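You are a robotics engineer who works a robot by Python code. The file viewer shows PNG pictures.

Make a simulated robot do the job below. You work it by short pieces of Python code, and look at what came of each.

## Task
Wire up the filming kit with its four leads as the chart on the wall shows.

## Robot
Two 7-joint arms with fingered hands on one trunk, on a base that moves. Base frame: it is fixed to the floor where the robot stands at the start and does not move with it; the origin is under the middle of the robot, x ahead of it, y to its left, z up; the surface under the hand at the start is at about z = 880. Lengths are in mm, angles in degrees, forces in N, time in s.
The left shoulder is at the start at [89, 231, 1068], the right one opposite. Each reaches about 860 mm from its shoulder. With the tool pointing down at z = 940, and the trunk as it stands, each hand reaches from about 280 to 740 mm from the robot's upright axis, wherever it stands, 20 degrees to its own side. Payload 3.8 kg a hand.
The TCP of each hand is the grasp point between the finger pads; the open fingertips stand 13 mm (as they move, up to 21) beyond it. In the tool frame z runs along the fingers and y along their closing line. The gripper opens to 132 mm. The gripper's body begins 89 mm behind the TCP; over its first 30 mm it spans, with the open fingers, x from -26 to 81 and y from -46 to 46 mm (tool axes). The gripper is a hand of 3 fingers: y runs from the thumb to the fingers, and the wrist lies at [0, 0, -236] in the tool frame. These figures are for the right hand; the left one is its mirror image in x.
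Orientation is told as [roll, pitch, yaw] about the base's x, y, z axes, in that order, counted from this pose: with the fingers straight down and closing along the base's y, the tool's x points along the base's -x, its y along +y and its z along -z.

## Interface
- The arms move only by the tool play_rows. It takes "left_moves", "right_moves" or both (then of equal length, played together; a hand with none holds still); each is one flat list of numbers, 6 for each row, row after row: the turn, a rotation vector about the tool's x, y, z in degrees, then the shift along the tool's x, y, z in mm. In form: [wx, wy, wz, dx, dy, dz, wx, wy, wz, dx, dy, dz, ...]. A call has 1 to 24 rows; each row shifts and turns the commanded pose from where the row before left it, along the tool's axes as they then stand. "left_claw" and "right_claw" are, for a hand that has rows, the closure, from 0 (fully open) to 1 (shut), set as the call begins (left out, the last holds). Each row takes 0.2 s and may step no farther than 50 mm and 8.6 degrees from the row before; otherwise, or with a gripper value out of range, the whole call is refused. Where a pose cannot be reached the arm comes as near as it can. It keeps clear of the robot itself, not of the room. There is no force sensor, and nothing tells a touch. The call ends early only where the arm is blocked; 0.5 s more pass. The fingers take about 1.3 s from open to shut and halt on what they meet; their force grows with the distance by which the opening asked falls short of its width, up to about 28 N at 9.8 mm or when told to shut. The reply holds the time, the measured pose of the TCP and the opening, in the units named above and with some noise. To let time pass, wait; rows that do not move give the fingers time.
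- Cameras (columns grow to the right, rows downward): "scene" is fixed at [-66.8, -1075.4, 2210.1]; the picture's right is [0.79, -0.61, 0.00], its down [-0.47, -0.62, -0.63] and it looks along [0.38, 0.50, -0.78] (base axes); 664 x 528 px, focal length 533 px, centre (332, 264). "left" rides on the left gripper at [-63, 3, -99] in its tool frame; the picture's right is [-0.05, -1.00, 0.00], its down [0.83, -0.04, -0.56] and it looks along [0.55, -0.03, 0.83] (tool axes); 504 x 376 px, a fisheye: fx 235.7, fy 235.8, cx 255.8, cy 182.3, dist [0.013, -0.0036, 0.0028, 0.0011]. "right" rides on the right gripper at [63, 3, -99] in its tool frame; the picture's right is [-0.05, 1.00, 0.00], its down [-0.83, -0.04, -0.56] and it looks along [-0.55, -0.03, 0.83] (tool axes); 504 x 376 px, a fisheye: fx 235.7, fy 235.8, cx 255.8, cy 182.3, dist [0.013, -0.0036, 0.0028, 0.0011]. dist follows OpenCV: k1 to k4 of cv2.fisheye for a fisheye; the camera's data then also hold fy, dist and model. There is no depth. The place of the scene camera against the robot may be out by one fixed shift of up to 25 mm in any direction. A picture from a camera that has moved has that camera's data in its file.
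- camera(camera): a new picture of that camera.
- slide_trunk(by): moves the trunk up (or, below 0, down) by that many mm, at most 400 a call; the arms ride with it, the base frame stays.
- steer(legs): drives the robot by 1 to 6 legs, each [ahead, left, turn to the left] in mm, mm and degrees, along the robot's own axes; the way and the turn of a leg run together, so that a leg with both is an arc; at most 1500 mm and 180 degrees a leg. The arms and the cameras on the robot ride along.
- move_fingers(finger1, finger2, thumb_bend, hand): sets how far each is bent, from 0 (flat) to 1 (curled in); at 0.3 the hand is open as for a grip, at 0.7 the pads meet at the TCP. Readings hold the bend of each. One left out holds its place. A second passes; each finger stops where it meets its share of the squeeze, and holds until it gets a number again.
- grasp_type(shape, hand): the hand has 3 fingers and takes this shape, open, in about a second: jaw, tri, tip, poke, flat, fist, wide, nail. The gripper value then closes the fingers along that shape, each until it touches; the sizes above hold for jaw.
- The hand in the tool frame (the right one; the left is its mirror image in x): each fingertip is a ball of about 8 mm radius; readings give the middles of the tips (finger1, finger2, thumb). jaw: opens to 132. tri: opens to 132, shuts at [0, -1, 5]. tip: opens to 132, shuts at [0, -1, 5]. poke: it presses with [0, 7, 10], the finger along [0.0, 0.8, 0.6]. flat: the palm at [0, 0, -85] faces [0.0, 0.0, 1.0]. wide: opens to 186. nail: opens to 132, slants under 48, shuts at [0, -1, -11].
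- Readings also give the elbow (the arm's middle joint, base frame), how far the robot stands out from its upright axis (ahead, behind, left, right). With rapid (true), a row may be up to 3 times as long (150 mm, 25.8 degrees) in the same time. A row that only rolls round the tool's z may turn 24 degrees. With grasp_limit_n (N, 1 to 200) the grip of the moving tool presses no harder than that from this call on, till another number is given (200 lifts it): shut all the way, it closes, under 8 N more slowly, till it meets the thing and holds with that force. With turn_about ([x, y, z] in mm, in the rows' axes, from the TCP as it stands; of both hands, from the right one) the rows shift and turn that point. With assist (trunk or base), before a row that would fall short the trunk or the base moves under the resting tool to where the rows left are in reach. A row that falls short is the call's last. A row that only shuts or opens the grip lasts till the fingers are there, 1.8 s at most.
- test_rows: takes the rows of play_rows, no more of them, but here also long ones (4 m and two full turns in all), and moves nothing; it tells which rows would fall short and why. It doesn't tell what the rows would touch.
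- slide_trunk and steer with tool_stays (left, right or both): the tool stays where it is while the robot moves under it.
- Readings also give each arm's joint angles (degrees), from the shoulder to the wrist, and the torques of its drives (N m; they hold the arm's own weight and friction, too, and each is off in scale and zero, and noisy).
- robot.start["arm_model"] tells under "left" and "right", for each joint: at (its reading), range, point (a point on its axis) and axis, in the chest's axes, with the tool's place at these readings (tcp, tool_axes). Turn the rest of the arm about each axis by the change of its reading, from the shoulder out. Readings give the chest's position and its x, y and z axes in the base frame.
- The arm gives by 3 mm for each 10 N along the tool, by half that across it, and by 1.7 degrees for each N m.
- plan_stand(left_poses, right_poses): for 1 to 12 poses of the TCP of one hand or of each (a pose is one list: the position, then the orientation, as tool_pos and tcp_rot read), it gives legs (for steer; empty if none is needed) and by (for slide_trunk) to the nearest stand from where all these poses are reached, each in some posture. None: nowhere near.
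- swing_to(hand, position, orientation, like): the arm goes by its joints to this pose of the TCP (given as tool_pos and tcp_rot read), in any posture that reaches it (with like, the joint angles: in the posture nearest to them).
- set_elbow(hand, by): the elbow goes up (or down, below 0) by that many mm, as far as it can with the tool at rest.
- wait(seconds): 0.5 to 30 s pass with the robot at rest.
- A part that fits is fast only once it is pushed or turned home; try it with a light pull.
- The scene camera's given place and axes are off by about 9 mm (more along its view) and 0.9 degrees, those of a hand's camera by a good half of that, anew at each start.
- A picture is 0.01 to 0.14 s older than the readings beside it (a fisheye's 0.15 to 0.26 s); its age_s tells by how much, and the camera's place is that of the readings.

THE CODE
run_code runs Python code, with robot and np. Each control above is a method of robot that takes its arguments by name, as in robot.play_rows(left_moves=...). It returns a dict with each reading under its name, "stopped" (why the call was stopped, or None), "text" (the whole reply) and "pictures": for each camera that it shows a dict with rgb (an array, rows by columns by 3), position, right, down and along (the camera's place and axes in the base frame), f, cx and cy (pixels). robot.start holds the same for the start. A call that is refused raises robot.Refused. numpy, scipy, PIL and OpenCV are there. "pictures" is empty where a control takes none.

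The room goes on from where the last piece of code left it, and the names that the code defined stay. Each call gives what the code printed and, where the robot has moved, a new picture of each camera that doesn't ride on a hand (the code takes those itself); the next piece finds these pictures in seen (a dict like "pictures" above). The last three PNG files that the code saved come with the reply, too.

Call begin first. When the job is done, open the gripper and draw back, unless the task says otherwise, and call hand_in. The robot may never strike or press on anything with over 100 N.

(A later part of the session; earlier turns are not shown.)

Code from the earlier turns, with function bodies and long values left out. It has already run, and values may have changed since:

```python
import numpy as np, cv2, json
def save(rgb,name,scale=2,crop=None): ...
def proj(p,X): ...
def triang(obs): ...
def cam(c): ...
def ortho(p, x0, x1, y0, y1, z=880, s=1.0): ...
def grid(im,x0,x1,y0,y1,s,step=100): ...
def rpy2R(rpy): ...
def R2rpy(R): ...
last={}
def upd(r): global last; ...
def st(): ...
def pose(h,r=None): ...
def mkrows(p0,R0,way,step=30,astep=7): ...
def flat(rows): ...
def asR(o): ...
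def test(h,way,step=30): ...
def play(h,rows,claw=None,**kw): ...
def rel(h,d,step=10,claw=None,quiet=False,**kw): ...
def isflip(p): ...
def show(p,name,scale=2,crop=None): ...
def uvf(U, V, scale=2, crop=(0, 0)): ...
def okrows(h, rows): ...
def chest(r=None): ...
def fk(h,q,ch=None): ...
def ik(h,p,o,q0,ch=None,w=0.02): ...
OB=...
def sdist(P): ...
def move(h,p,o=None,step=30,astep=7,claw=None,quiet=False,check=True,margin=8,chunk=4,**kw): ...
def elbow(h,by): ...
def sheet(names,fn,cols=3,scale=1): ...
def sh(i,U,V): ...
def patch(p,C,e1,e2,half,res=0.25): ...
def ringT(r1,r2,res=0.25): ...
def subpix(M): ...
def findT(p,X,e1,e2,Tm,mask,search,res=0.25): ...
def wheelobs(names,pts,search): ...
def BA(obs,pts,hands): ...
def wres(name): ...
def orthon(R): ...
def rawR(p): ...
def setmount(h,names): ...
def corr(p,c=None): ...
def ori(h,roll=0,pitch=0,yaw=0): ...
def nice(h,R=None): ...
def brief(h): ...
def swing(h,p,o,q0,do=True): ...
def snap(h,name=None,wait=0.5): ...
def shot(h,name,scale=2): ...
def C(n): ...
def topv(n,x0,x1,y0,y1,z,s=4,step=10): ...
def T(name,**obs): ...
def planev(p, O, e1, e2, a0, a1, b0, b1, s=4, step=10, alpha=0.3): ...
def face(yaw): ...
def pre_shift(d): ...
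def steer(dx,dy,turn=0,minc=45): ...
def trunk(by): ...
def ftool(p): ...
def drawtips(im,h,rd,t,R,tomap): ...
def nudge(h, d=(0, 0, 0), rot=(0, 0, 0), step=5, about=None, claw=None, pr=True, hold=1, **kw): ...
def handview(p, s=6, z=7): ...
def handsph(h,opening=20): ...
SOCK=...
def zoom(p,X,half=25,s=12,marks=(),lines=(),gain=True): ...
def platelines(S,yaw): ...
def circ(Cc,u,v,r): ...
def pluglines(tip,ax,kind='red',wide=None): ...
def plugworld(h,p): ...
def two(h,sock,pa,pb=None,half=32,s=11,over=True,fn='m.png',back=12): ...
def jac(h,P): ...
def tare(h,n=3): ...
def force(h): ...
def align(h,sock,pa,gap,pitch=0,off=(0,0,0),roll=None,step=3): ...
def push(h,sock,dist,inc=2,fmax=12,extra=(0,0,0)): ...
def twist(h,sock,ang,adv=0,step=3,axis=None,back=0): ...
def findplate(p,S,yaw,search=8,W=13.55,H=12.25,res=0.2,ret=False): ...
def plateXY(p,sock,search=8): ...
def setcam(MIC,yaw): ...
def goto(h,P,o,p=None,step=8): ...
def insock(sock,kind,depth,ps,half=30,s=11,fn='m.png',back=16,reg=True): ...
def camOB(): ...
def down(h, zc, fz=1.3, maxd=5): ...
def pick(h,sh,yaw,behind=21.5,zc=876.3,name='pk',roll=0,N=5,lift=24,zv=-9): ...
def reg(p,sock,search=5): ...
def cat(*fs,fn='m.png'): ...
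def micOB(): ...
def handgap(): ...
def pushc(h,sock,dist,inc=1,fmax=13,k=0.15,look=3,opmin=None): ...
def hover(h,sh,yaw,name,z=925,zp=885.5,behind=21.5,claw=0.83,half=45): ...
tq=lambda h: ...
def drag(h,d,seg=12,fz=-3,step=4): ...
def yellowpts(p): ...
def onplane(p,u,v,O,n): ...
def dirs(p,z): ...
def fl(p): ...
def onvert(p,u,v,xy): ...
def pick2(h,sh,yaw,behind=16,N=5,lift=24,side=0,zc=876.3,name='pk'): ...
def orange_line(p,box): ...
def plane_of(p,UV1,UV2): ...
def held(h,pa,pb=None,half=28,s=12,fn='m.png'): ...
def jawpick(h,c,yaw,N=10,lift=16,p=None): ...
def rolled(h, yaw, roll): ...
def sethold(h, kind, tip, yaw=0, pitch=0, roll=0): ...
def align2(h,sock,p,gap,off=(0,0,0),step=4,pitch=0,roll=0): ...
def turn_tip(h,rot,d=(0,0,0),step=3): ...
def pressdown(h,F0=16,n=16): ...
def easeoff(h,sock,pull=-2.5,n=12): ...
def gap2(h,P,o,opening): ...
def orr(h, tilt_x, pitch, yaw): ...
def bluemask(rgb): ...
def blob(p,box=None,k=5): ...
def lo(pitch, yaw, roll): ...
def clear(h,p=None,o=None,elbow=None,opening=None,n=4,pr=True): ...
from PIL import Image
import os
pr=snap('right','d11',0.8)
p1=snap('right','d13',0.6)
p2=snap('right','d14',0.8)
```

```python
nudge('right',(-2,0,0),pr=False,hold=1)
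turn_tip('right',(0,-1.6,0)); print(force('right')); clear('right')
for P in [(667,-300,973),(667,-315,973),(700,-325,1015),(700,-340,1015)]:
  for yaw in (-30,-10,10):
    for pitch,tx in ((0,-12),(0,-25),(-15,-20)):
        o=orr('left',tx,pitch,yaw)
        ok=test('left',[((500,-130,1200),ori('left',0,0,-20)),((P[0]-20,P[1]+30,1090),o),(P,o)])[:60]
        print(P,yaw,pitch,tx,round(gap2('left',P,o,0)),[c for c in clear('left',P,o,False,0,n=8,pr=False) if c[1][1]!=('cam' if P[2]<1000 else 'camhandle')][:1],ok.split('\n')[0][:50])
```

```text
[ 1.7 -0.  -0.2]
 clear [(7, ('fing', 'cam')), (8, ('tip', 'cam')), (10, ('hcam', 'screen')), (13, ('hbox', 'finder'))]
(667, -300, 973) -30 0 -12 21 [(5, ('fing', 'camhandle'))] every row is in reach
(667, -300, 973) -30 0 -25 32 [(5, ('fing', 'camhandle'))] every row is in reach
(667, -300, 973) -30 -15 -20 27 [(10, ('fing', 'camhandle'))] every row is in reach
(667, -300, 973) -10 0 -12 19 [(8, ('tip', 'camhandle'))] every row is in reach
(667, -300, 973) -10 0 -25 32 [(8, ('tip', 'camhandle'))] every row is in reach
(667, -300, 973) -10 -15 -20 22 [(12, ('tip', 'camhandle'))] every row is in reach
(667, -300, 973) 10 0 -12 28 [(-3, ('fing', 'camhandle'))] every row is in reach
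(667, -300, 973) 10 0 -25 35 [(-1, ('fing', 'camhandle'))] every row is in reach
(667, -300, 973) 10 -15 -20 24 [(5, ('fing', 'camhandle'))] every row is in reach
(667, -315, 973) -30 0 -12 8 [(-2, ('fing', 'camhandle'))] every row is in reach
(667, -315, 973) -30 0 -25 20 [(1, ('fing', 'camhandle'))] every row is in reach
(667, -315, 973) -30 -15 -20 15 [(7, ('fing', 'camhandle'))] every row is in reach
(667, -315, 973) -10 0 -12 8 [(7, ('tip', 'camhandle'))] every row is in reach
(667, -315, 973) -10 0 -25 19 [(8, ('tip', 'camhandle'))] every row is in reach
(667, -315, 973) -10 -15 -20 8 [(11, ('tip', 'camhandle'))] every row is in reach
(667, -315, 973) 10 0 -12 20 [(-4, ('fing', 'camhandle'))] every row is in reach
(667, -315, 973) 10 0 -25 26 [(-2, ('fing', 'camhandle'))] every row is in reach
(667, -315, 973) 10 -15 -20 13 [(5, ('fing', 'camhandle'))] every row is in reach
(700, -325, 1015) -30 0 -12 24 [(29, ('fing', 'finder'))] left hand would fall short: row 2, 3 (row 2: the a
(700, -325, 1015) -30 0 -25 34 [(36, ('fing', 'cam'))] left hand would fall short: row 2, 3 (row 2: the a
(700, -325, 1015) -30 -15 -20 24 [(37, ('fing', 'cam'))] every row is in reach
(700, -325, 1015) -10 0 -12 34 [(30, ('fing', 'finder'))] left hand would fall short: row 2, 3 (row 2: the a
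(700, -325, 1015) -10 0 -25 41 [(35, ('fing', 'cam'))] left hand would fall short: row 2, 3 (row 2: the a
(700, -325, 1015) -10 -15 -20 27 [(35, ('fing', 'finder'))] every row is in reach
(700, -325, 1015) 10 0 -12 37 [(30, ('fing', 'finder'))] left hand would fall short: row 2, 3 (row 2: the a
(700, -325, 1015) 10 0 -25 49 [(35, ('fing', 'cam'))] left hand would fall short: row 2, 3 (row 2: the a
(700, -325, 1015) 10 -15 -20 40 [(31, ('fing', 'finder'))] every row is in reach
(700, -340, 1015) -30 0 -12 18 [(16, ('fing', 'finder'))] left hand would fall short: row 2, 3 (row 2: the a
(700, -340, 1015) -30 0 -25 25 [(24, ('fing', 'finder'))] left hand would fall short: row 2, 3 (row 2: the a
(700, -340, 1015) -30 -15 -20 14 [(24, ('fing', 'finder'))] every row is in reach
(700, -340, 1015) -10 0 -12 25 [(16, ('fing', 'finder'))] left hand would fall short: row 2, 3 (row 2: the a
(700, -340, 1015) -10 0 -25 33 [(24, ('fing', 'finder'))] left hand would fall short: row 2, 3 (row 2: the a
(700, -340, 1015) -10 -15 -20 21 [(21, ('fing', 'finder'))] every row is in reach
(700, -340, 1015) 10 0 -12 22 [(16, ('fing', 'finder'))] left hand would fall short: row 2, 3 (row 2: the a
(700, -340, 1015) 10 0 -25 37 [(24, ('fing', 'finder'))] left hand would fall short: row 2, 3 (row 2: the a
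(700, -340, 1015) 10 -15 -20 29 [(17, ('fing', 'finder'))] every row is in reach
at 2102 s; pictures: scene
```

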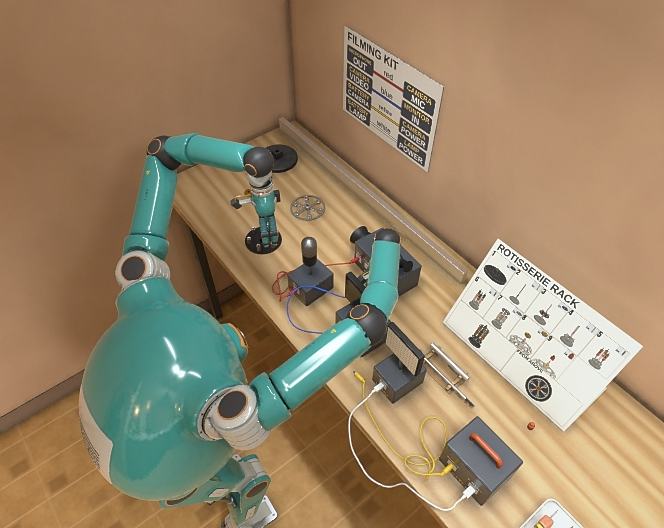

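```python
nudge('left',claw=1.0,grasp_limit_n=200,hold=6,pr=False)
o1=orr('left',-21,-2,-8)
move('left',(480,-110,1190),ori('left',0,-3,-15),step=20)
move('left',(640,-200,1090),o1,step=15); handgap()
move('left',(664,-300,1000),o1,step=10,margin=4); handgap()
pl=snap('left','d15',0.6); save(fl(pl).copy(),'a.png',2); save(topv('d15',630,730,-420,-240,976,5,10),'b.png',1); print(ftool(pl)[0],force('right'))
```

```text
left pos [479.8, -113.1, 1188.9] ori [ -0.1  -2.9 -15. ] open 0.0 q [131.5, 73.7, -76.5, 87.9, 114.9, -108.9, -57.4] elb [267.2, 75.5, 1304.7] t 2107.8
 clear [(124, ('fing', 'mic')), (128, ('tip', 'mic')), (192, ('body', 'mic'))]
left pos [641.3, -197.0, 1088.9] ori [-20.4  -4.9  -6.7] open 0.0 q [117.4, 50.1, -74.8, 48.1, 115.7, -92.6, -70.3] elb [356.4, -18.5, 1236.7] t 2111.7
 clear [(112, ('tip', 'camhandle')), (114, ('fing', 'camhandle')), (116, ('fing', 'mic'))]
hand gap 127
left pos [663.5, -300.5, 1002.6] ori [-20.7  -4.8  -6.7] open 0.0 q [113.4, 35.1, -77.0, 40.7, 113.7, -82.7, -67.8] elb [384.8, -93.2, 1188.2] t 2115.5
 clear [(12, ('tip', 'camhandle')), (17, ('fing', 'camhandle')), (25, ('fing', 'cam'))]
hand gap 27
[ 664.3 -300.2 1002.8] [ 2.3  0.2 -0.4]
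at 2116 s; pictures: scene, a.png, b.png
```

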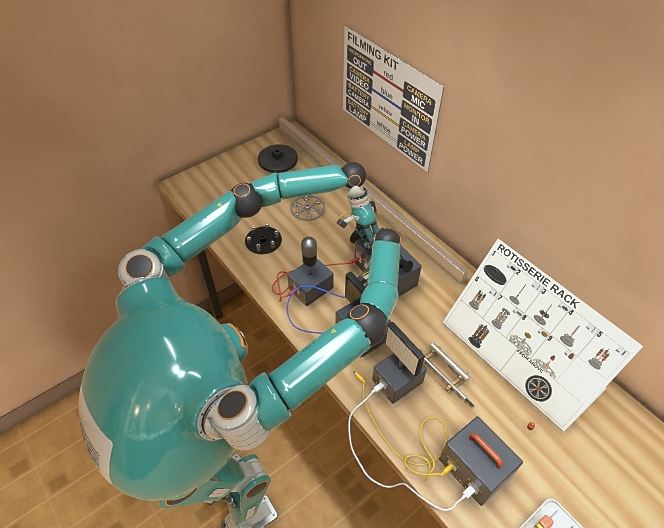

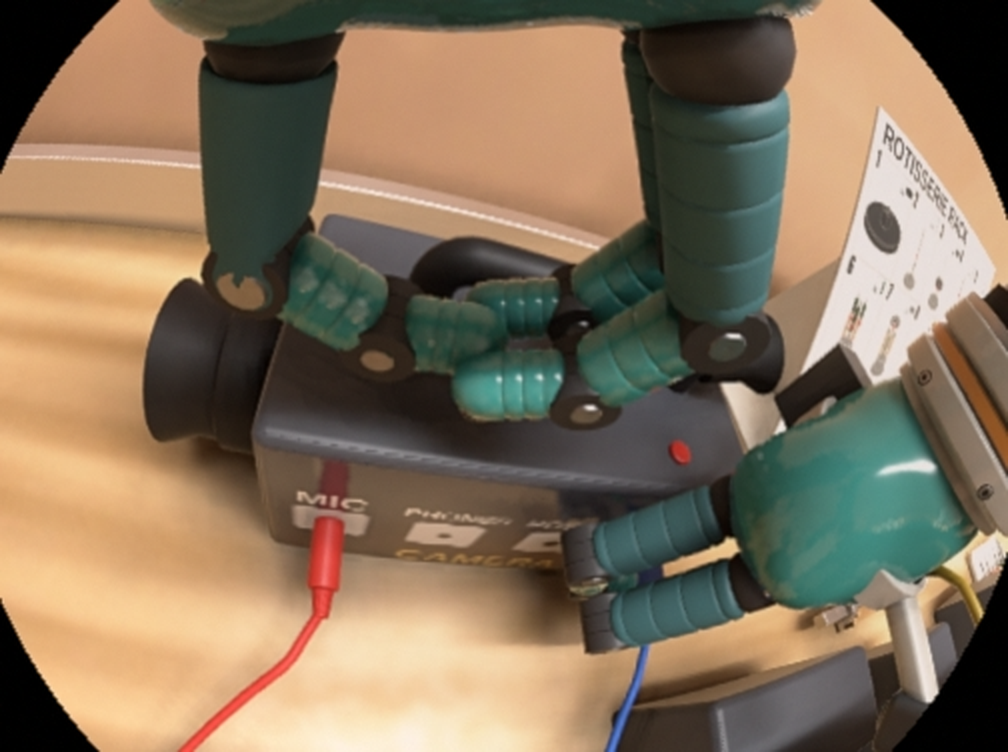

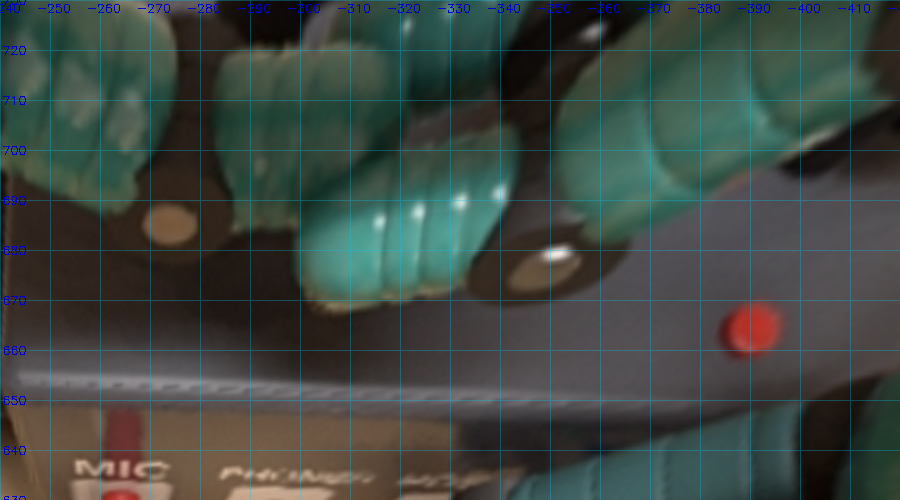

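```python
nudge('left',(3,-5,-19),step=4,pr=False)
pressdown('left',19); handgap()
print('right F',force('right'))
nudge('right',claw=1.0,grasp_limit_n=22,hold=3)
p1=snap('right','d16',0.6)
pushc('right','VIDEO',18,inc=1.4,fmax=16,look=100)
print('left F',force('left'))
p2=snap('right','d17',0.8)
a=two('right','VIDEO',p2,p1,half=26,s=12,back=8,fn='m.png',over=False)
pl=snap('left','d18'); save(fl(pl).copy(),'a.png',2)
```

```text
press [668.4, -303.7, 978.4] [ -1.2  -3.6 -21.6]
hand gap 25
right F [0.2 0.3 0.7]
right [614.2, -397.9, 916.6] [ 2.7  0.1 -0.7] op 8.7 tq [18.97, 5.3, 5.01, -2.43, -0.25, 0.72, 0.04] tips [[12.5, 7.0, -10.4], [-12.6, 14.3, -11.0], [-0.4, -17.6, -12.1]]
s 1.4 moved 0.2 F [ 5.1  0.9 -0.4] op 8.4
s 2.8 moved 2.6 F [ 6.9  1.1 -0.7] op 8.3
s 4.2 moved 3.1 F [ 8.3  1.2 -0.3] op 8.3
s 5.6 moved 3.5 F [ 9.9  0.6 -0.2] op 8.3
s 7.0 moved 2.6 F [11.8  0.7 -0.3] op 8.3
s 8.4 moved 6.3 F [ 8.9  0.8 -1.2] op 8.3
s 9.8 moved 7.9 F [ 8.7  0.3 -0.3] op 8.3
s 11.2 moved 8.1 F [12.7  1.1 -1. ] op 8.3
s 12.6 moved 8.3 F [14.7  0.3 -1.2] op 8.3
s 14.0 moved 9.4 F [15.6  1.1 -1.7] op 8.3
s 15.4 moved 9.8 F [15.4  1.3 -0.9] op 8.3
s 16.8 moved 12.5 F [16.5  1.7 -1.1] op 8.3
left F [ -3.4  -3.1 -19.8]
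tip [ 656.9 -402.7  925.9] ax [0.999, -0.039, -0.01]
at 2139 s; pictures: scene, m.png, a.png
```

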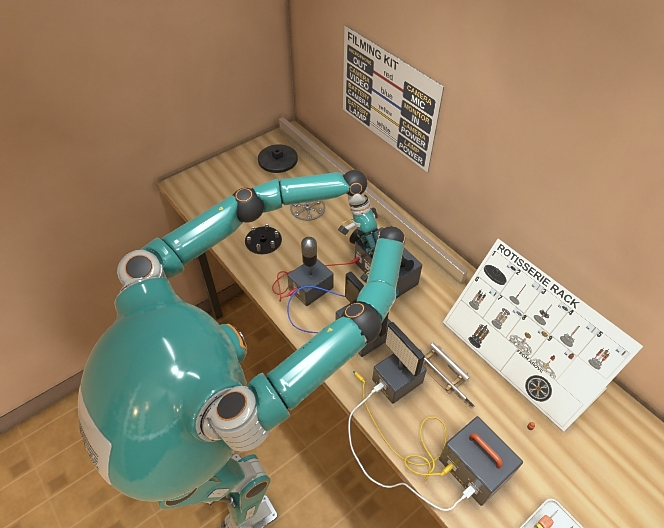

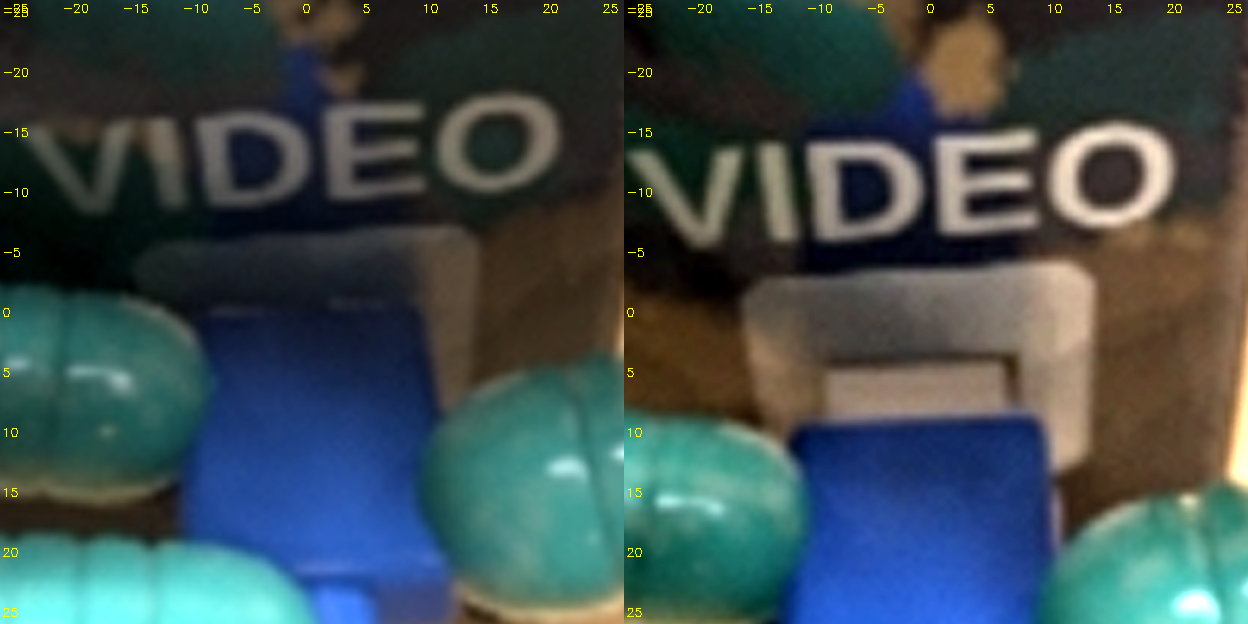

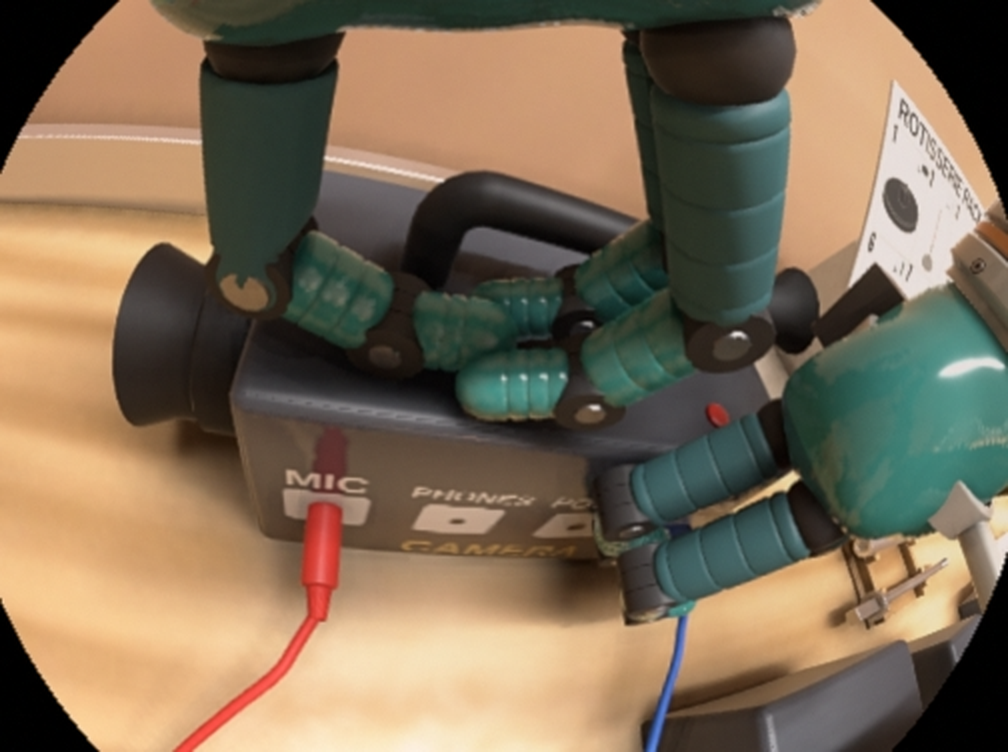

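```python
easeoff('right','VIDEO',pull=-2.0,n=12)
nudge('right',claw=0.75,grasp_limit_n=200,hold=6)
p4=snap('right','d19',0.8)
nudge('left',(-2,6,30),step=6,pr=False)
nudge('right',(-6,0,0),step=3,pr=False); print(force('right'))
nudge('right',(0,0,28),step=5,pr=False); print(force('right')); clear('right')
p5=snap('right','d20',0.8)
a=two('right','VIDEO',p4,p5,half=28,s=11,back=10,fn='m.png',over=False)
```

```text
[626.8, -400.5, 918.2] [13.4  0.9 -1. ]
[626.6, -400.5, 918.2] [ 7.8  0.5 -0.1]
[626.5, -400.5, 918.2] [ 6.   0.8 -0.5]
[626.4, -400.6, 918.3] [ 2.7  0.3 -0.1]
[626.2, -400.7, 918.3] [-1.6 -1.4  0.3]
[624.6, -399.7, 917.3] [-4.  -1.2  0.3]
right [624.4, -399.9, 917.4] [ 2.7  0.1 -0.7] op 33.6 tq [18.8, 5.77, 4.52, -1.55, 0.03, -0.01, 0.08] tips [[11.8, 24.6, -11.8], [-12.1, 23.6, -11.8], [0.0, -25.7, -11.8]]
[ 0.1 -0.   0. ]
[-0.1 -0.2  0.7]
 clear [(4, ('fing', 'cam')), (5, ('tip', 'cam')), (14, ('hcam', 'screen')), (29, ('hbox', 'finder'))]
tip [ 654.7 -402.8  925.2] ax [0.999, -0.046, -0.004]
at 2155 s; pictures: scene, m.png
```

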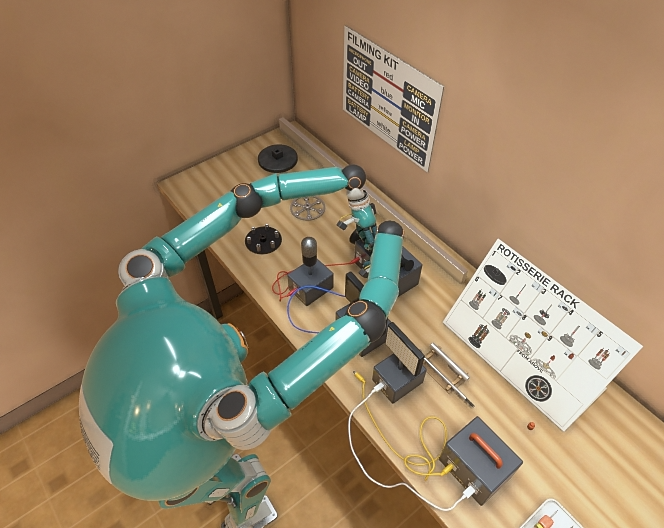

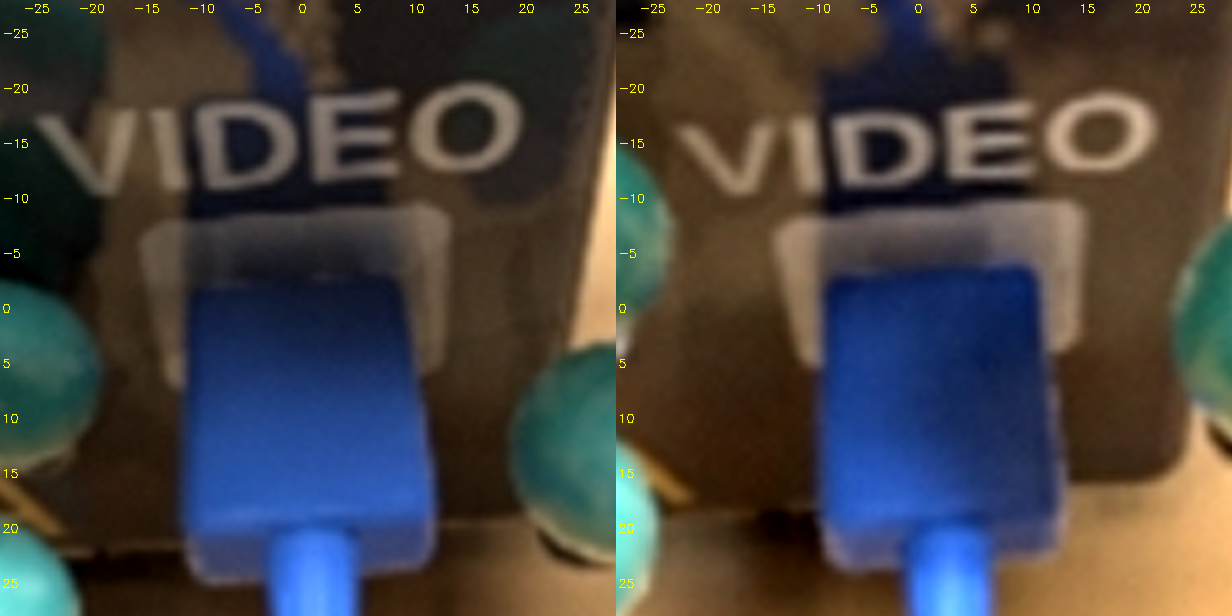

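```python
move('left',(640,-200,1090),o1,step=12,margin=3)
move('right',(612,-385,1010),ori('right',0,0,-1),step=8,margin=2)
pr=snap('right','d21',0.6)
for s in ('POWER','PHONES','VIDEO'): plateXY(pr,s,6)
move('right',(590,-400,1130),ori('right',0,-4,0),step=12,margin=4)
move('right',(400,-520,1180),ori('right',0,-4,0),step=20)
nudge('left',claw=0.55,hold=5,pr=False)
move('left',(625,-345,1030),ori('left',0,-12,-100),step=12); handgap()
pl=snap('left','d22',0.8); print(pl['position'])
save(fl(pl).copy(),'a.png',2)
save(np.hstack([zoom(pl,SOCK['VIDEO'][0]+[-8,0,0],half=30,s=10)[0],zoom(pl,SOCK['MIC'][0]+[-8,0,0],half=30,s=10)[0]]),'b.png',1)
```

```text
left pos [640.3, -199.7, 1093.0] ori [-21.1  -4.5  -6.6] open 0.0 q [116.7, 49.7, -74.4, 47.7, 116.2, -92.8, -70.2] elb [358.4, -19.0, 1236.7] t 2161.8
 clear [(114, ('tip', 'camhandle')), (116, ('fing', 'camhandle')), (116, ('fing', 'mic'))]
right pos [609.7, -384.3, 1010.1] ori [-0.1  0.  -0.7] open 33.4 q [124.6, 28.3, -95.9, 47.7, 115.9, -88.1, -46.1] elb [375.1, -568.4, 1243.6] t 2164.7
 clear [(41, ('hcam', 'screen')), (43, ('tip', 'cam')), (48, ('fing', 'cam'))]
POWER shift [ 2.2 -4.2] score 1.8 [ 646.8 -357.2  924.3]
PHONES shift [0.  1.8] score 0.6 [ 646.2 -310.7  924.3]
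VIDEO shift [ 0.3 -6. ] score 1.9 [ 645.2 -402.9  923.8]
right pos [591.7, -398.4, 1131.1] ori [ 0.3 -4.1 -0.2] open 33.4 q [136.9, 34.9, -95.3, 51.7, 119.3, -95.1, -45.2] elb [348.2, -587.4, 1307.4] t 2168.6
 clear [(80, ('tip', 'screen')), (88, ('fing', 'screen')), (126, ('fing', 'mic'))]
right pos [399.9, -521.4, 1182.3] ori [-0.2 -4.1 -0.3] open 33.4 q [149.6, 73.2, -91.2, 106.7, 127.0, -97.4, -24.7] elb [242.6, -777.2, 1351.5] t 2172.6
 clear [(115, ('tip', 'lamppanel')), (117, ('fing', 'lamppanel')), (142, ('tip', 'screen'))]
left pos [625.4, -345.6, 1030.3] ori [   0.3  -12.  -100.5] open 59.1 q [119.2, 28.0, -75.1, 39.8, 107.7, -93.2, -151.5] elb [381.5, -135.5, 1210.8] t 2178.7
 clear [(19, ('fing', 'camhandle')), (19, ('tip', 'camhandle')), (28, ('tip', 'finder'))]
hand gap 206
[ 634.7 -254.3 1114.8]
at 2179 s; pictures: scene, a.png, b.png
```

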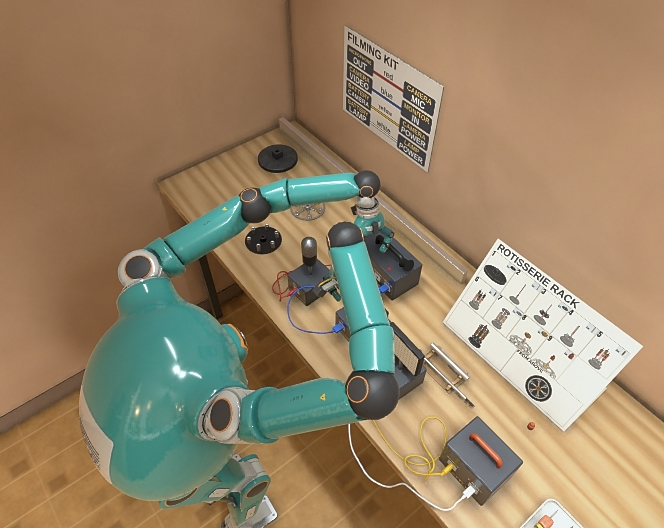

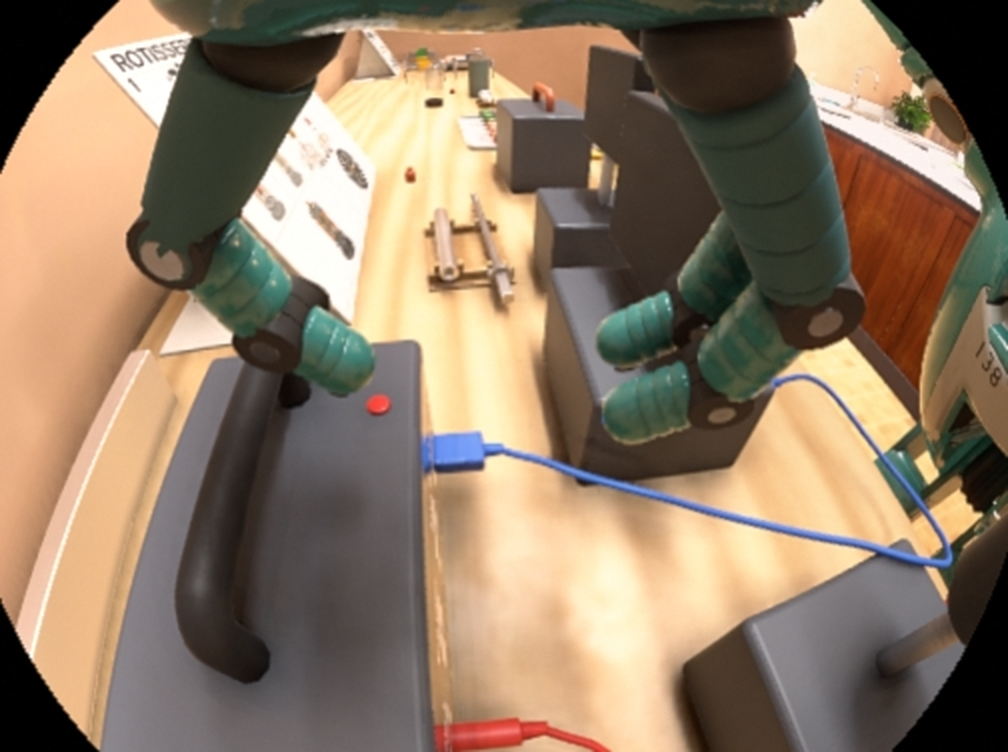

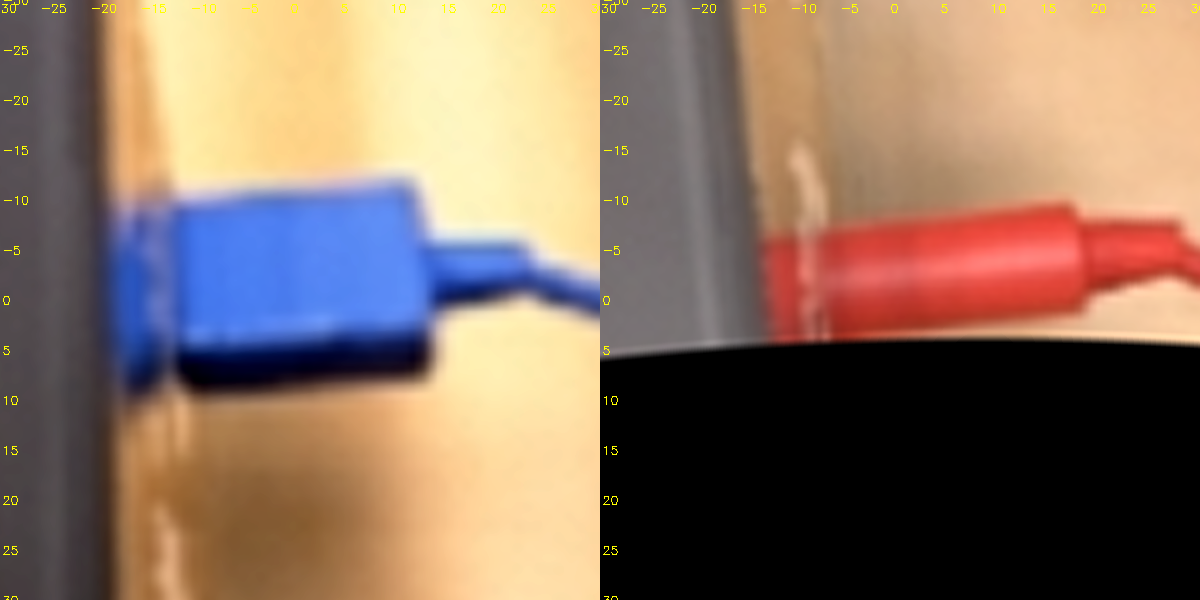

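```python
SOCK['VIDEO']=(np.array([646.5,-402.3,923.8]),-1.4);SOCK['POWER']=(np.array([647.5,-356.8,923.8]),-1.4);SOCK['PHONES']=(np.array([648.6,-311.3,923.8]),-1.4);SOCK['MIC']=(np.array([649.8,-265.8,923.8]),-1.4)
OB['cam']=([702,-335.4,928],[54,92,48],-1.4); OB['camhandle']=([704,-340,996],[10,66,22],-1.4); OB['finder']=([703,-410,1003],[22,22,24],-1.4)
move('left',(600,-300,1120),ori('left',0,-10,-70),step=15)
move('left',(560,-180,1190),ori('left',0,-8,-30),step=20)
move('left',(330,-120,1200),ori('left',0,-8,-10),step=25)
move('right',(340,-540,1160),ori('right',0,0,0),step=20)
steer(-30,-220)
nudge('right',claw=0.45,hold=5,pr=False)
move('right',(400,-790,1130),ori('right',0,12,0),step=20)
pr=snap('right','y1',0.8); save(fl(pr).copy(),'a.png',2); print(pr['position'])
save(topv('y1',290,560,-980,-520,883,3,20),'b.png',1)
```

```text
left pos [599.6, -299.9, 1120.6] ori [ -0.  -10.  -69.9] open 59.1 q [127.1, 41.2, -76.7, 56.5, 110.0, -96.1, -113.9] elb [363.8, -79.4, 1269.3] t 2181.8
 clear [(66, ('fing', 'mic')), (68, ('tip', 'mic')), (76, ('tip', 'screen'))]
left pos [559.3, -180.8, 1187.6] ori [ -0.1  -8.  -29.8] open 59.1 q [130.5, 58.9, -76.8, 70.5, 109.7, -103.4, -76.0] elb [314.0, 9.9, 1304.9] t 2184.3
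 clear [(81, ('tip', 'mic')), (88, ('fing', 'mic')), (174, ('body', 'mic'))]
left pos [330.5, -118.6, 1200.1] ori [  0.2  -8.  -10.1] open 59.1 q [140.2, 90.5, -69.9, 119.5, 128.7, -107.1, -32.6] elb [184.7, 133.5, 1307.8] t 2186.7
 clear [(169, ('tip', 'mic')), (176, ('fing', 'mic')), (250, ('body', 'mic'))]
right pos [339.1, -540.2, 1159.0] ori [-0.2  0.2  0.2] open 33.4 q [149.0, 80.3, -89.8, 118.6, 131.8, -97.0, -20.3] elb [218.7, -808.5, 1338.6] t 2188.1
 clear [(139, ('tip', 'lamppanel')), (141, ('fing', 'lamppanel')), (169, ('tip', 'screen'))]
shift clearance [(159, ('tip', 'mic')), (135, ('tip', 'lamppanel'))]
base [-24.0, -579.1, 0.3]
left pos [301.6, -338.5, 1200.9] ori [  0.1  -8.2 -10.3] open 59.1 q [140.1, 90.5, -69.9, 119.3, 128.7, -107.1, -32.8] elb [157.0, -86.1, 1307.2] t 2191.0
right pos [311.4, -759.9, 1158.6] ori [-0.2  0.2  0.2] open 33.4 q [149.0, 80.3, -89.8, 118.5, 131.8, -97.0, -20.3] elb [190.7, -1024.5, 1340.7] t 2191.0
right pos [400.2, -791.4, 1129.9] ori [ 0.2 11.7  0.2] open 73.3 q [137.6, 72.6, -94.2, 95.4, 129.2, -103.0, -38.2] elb [243.1, -1003.4, 1318.2] t 2195.3
 clear [(65, ('fing', 'lamppanel')), (66, ('tip', 'lamppanel')), (118, ('tip', 'bathandle'))]
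[ 365.9 -787.9 1233.4]
at 2196 s; pictures: scene, a.png, b.png
```

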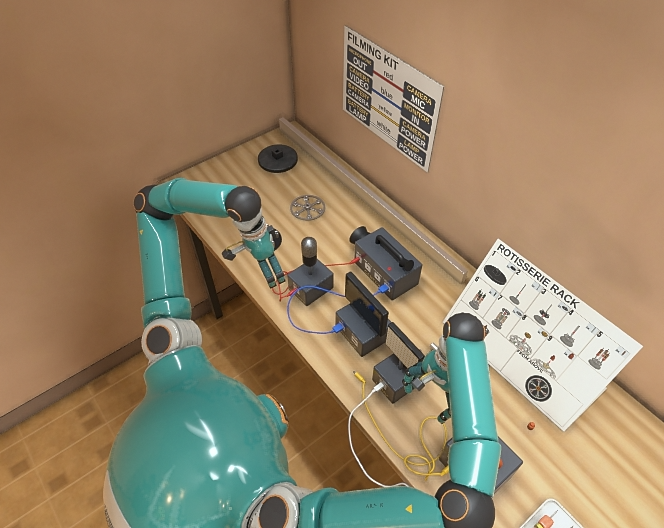

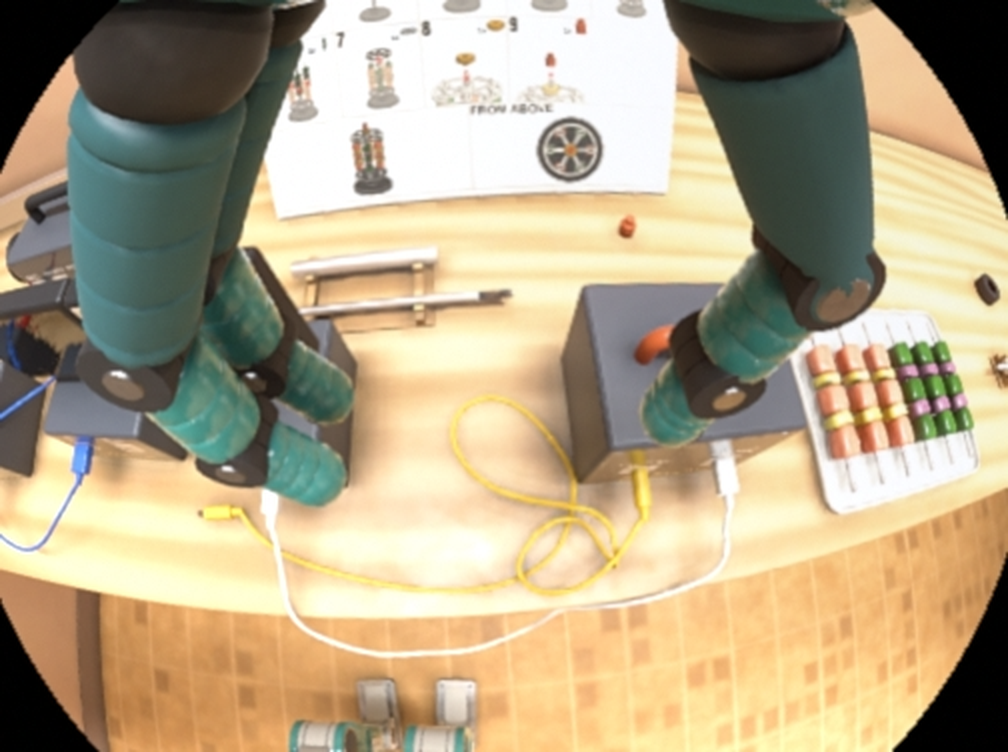

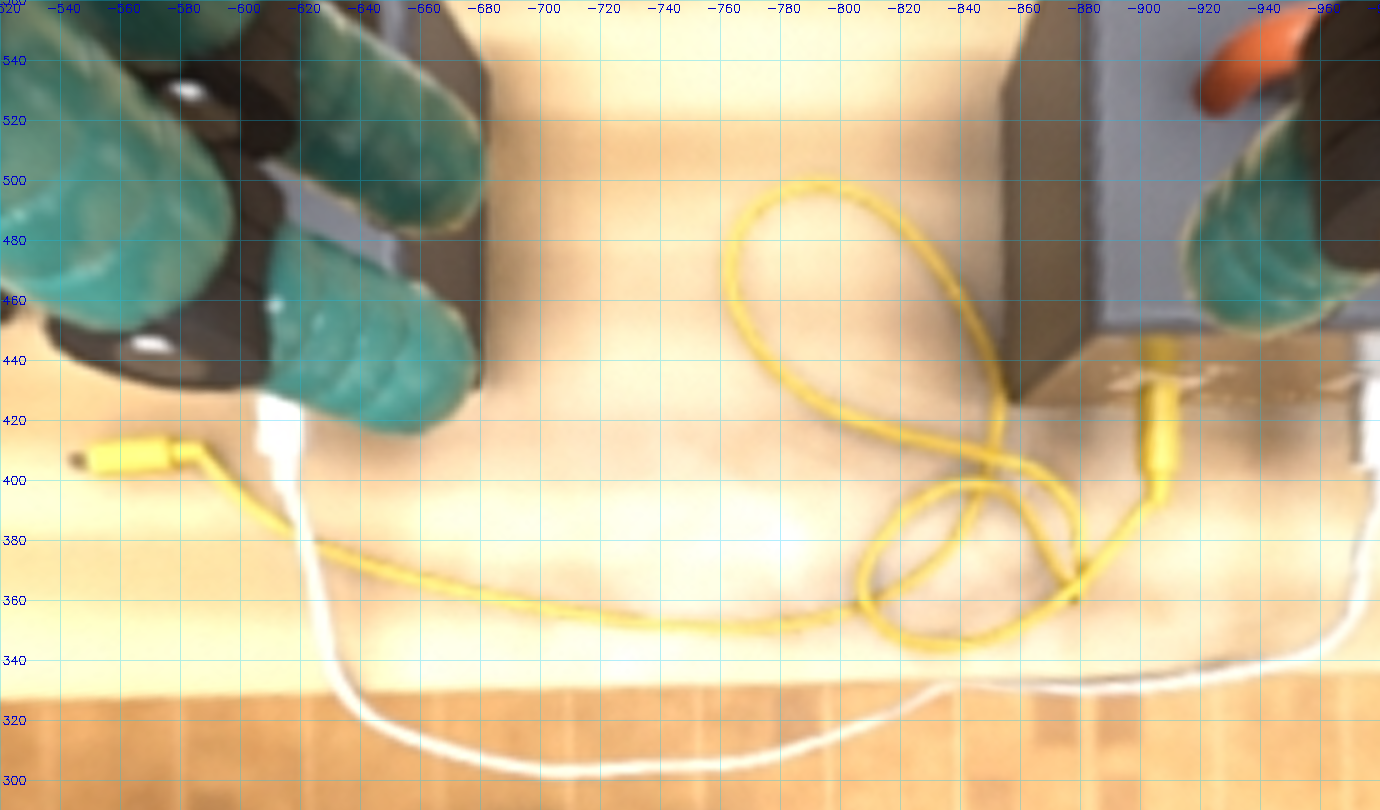

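```python
OB['lamppanel']=([487,-638,1045],[14,60,50],-1)
nudge('right',claw=0.83,hold=5,pr=False)
W=[((350,-680,1120),ori('right',0,0,50)),((375,-580,1050),ori('right',0,0,97)),((385,-572,935),ori('right',0,0,97)),((409,-572,915),ori('right',0,0,97)),((409,-572,876),ori('right',0,0,97))]
print(test('right',W)[:300])
move('left',(300,-200,1200),ori('left',0,-8,-10),step=25)
move('right',*W[0],step=20); move('right',*W[1],step=15); handgap(); move('right',*W[2],step=12); move('right',*W[3],step=8,margin=4)
pr=snap('right','y2',0.8)
save(topv('y2',370,450,-610,-520,885.7,9,5),'b.png',1); print(ftool(pr)[0])
```

```text
every row is in reach
right fingertips at the last pose, as now bent (base frame): [[391.0, -586.0, 886.0], [388.0, -563.0, 886.0], [429.0, -570.0, 887.0]]
left pos [299.5, -199.7, 1199.4] ori [ -0.1  -8.1 -10.3] open 59.1 q [132.6, 108.9, -67.8, 112.7, 122.3, -115.1, -58.5] elb [77.8, -40.8, 1261.2] t 2200.4
 clear [(175, ('tip', 'mic')), (188, ('fing', 'mic')), (250, ('body', 'mic'))]
right pos [350.9, -679.5, 1120.8] ori [-0.  -0.1 49.8] open 22.5 q [139.1, 64.9, -83.2, 112.2, 125.2, -92.1, -62.4] elb [263.9, -962.1, 1329.5] t 2202.4
 clear [(92, ('fing', 'lamppanel')), (97, ('tip', 'lamppanel')), (147, ('body', 'lamppanel'))]
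right pos [375.2, -578.8, 1049.5] ori [ 0.  -0.3 96.8] open 22.5 q [127.2, 45.2, -79.5, 103.6, 113.5, -87.7, -101.2] elb [327.6, -876.4, 1286.7] t 2204.8
 clear [(34, ('fing', 'lamppanel')), (58, ('tip', 'lamppanel')), (68, ('fing', 'screen'))]
hand gap 278
right pos [384.6, -573.3, 935.2] ori [ 0.1  0.1 97.2] open 22.5 q [119.8, 41.0, -88.2, 105.9, 102.7, -77.1, -98.9] elb [347.5, -861.1, 1231.8] t 2207.5
 clear [(16, ('fing', 'lampbase')), (19, ('tip', 'lampbase')), (28, ('fing', 'lamppanel'))]
right pos [409.2, -571.4, 915.3] ori [ 0.1  0.  97.1] open 22.5 q [117.4, 39.2, -89.2, 100.5, 101.0, -76.6, -102.9] elb [355.3, -856.9, 1213.3] t 2208.7
 clear [(15, ('tip', 'lampbase')), (17, ('fing', 'lampbase')), (19, ('fing', 'lamppanel'))]
[ 409.2 -571.5  915.4]
at 2209 s; pictures: scene, b.png
```

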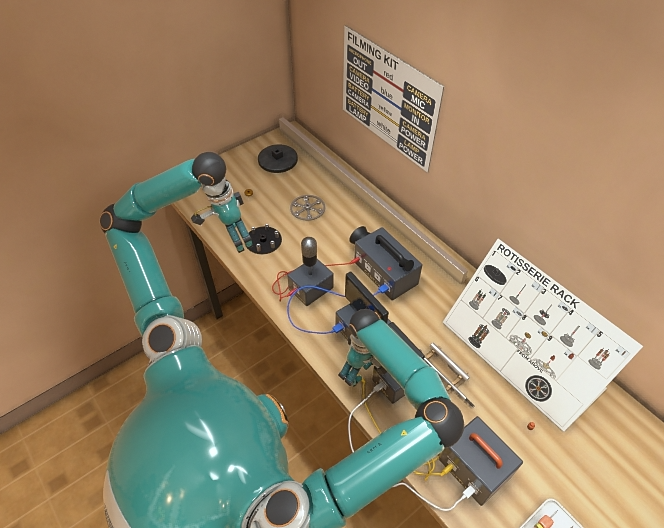

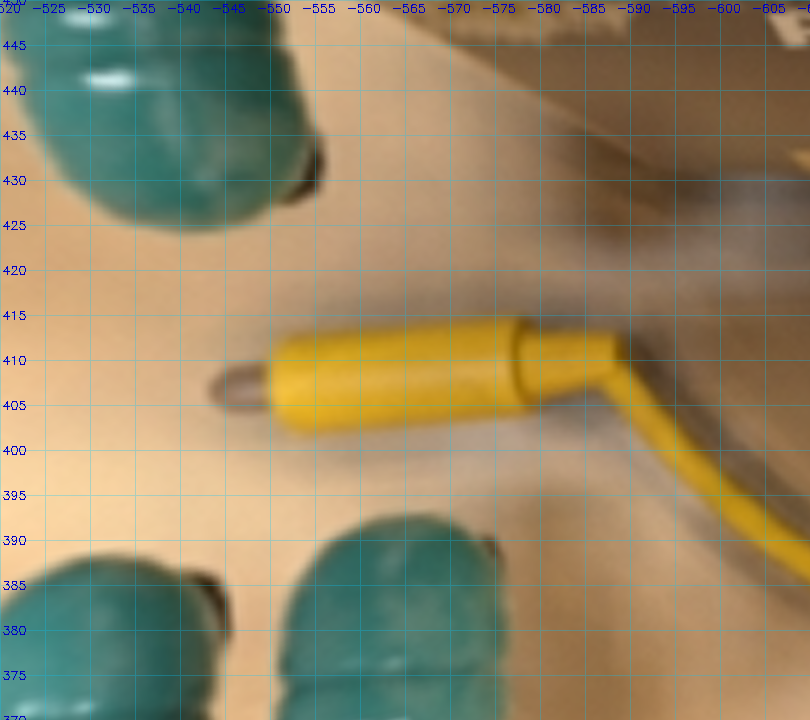

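```python
pc=pick2('right',(407.3,-553.3),95,behind=20.5,N=6,lift=14)
brief('right')
```

```text
clear [(12, ('tip', 'lampbase')), (13, ('fing', 'lampbase')), (19, ('body', 'lamppanel'))]
 clear [(13, ('fing', 'lampbase')), (13, ('tip', 'lampbase')), (17, ('body', 'lampbase'))]
touch [409.1, -573.6, 876.5] [-0.4  0.3 -3.3]
right [408.9, -573.4, 876.1] [-0.2 -0.3 94.6] op 7.6 tq [13.89, 4.18, 5.19, -0.48, -0.05, -0.05, 0.02] tips [[12.1, 9.7, -11.4], [-11.6, 10.8, -11.3], [-0.1, -13.7, -12.9]]
right [407.8, -574.2, 889.4] [-0.1 -0.2 94.6] op 7.6 tq [16.14, 5.11, 6.34, -0.06, 0.04, -0.1, 0.06] tips [[12.1, 9.7, -11.4], [-12.2, 10.0, -11.1], [0.4, -13.7, -12.9]]
right pos [408.0, -574.2, 889.6] ori [-0.2 -0.3 94.6] open 7.6 q [115.2, 38.7, -90.9, 101.1, 98.1, -73.9, -99.4] elb [355.1, -855.1, 1202.2] t 2220.2
at 2220 s; pictures: scene, m.png
```

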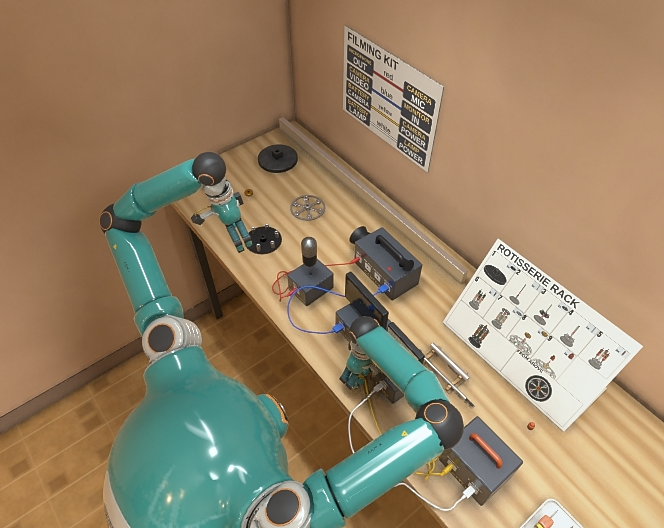

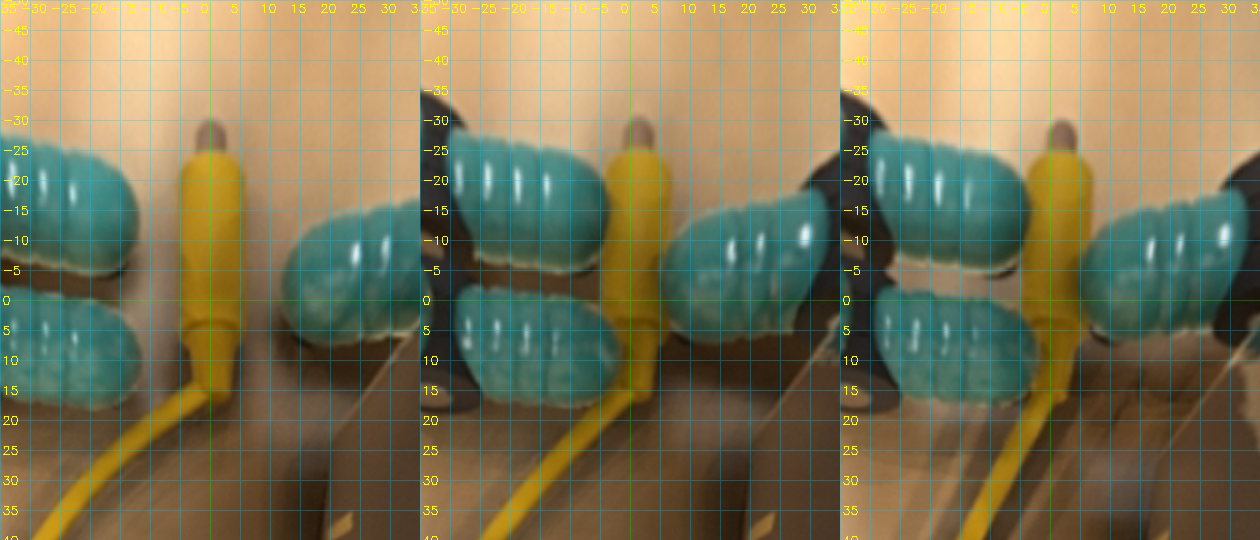

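```python
sethold('right','yellow',(-30.3,-2.0,-9.0),yaw=-2.5)
nudge('right',(0,0,28),step=6,pr=False)
move('right',(385,-565,935),ori('right',0,0,92),step=7,margin=4)
move('right',(380,-500,985),ori('right',0,-5,88),step=8); pa=snap('right','y3',0.6); s1=cam('scene')['rgb']; handgap()
move('right',(380,-400,1020),ori('right',0,-10,85),step=8); pb=snap('right','y4',0.6); s2=cam('scene')['rgb']; handgap()
save(np.hstack([handview(p,6,-8.5) for p in (pc,pa,pb)]),'m.png',1)
save(np.hstack([s[330:528,320:500] for s in (s1,s2)]),'a.png',4)
```

```text
right pos [384.7, -562.9, 935.5] ori [-0.1  0.1 92.3] open 7.5 q [120.5, 39.6, -88.3, 104.7, 103.0, -76.9, -93.7] elb [346.5, -853.8, 1232.9] t 2223.4
 clear [(25, ('fing', 'lampbase')), (29, ('tip', 'lampbase')), (32, ('fing', 'lamppanel'))]
right pos [380.6, -499.6, 985.3] ori [-0.1 -4.9 88. ] open 7.5 q [124.1, 33.7, -82.6, 97.5, 107.0, -78.3, -88.8] elb [345.3, -818.4, 1247.4] t 2226.2
 clear [(57, ('fing', 'screen')), (59, ('fing', 'monbase')), (63, ('tip', 'monbase'))]
hand gap 220
right pos [379.0, -400.6, 1020.2] ori [ 0.  -9.8 85.1] open 7.5 q [128.7, 20.3, -79.9, 80.6, 109.6, -77.7, -87.8] elb [337.0, -738.7, 1256.3] t 2230.4
 clear [(62, ('fing', 'screen')), (91, ('fing', 'monbase')), (91, ('tip', 'screen'))]
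hand gap 144
at 2231 s; pictures: scene, m.png, a.png
```

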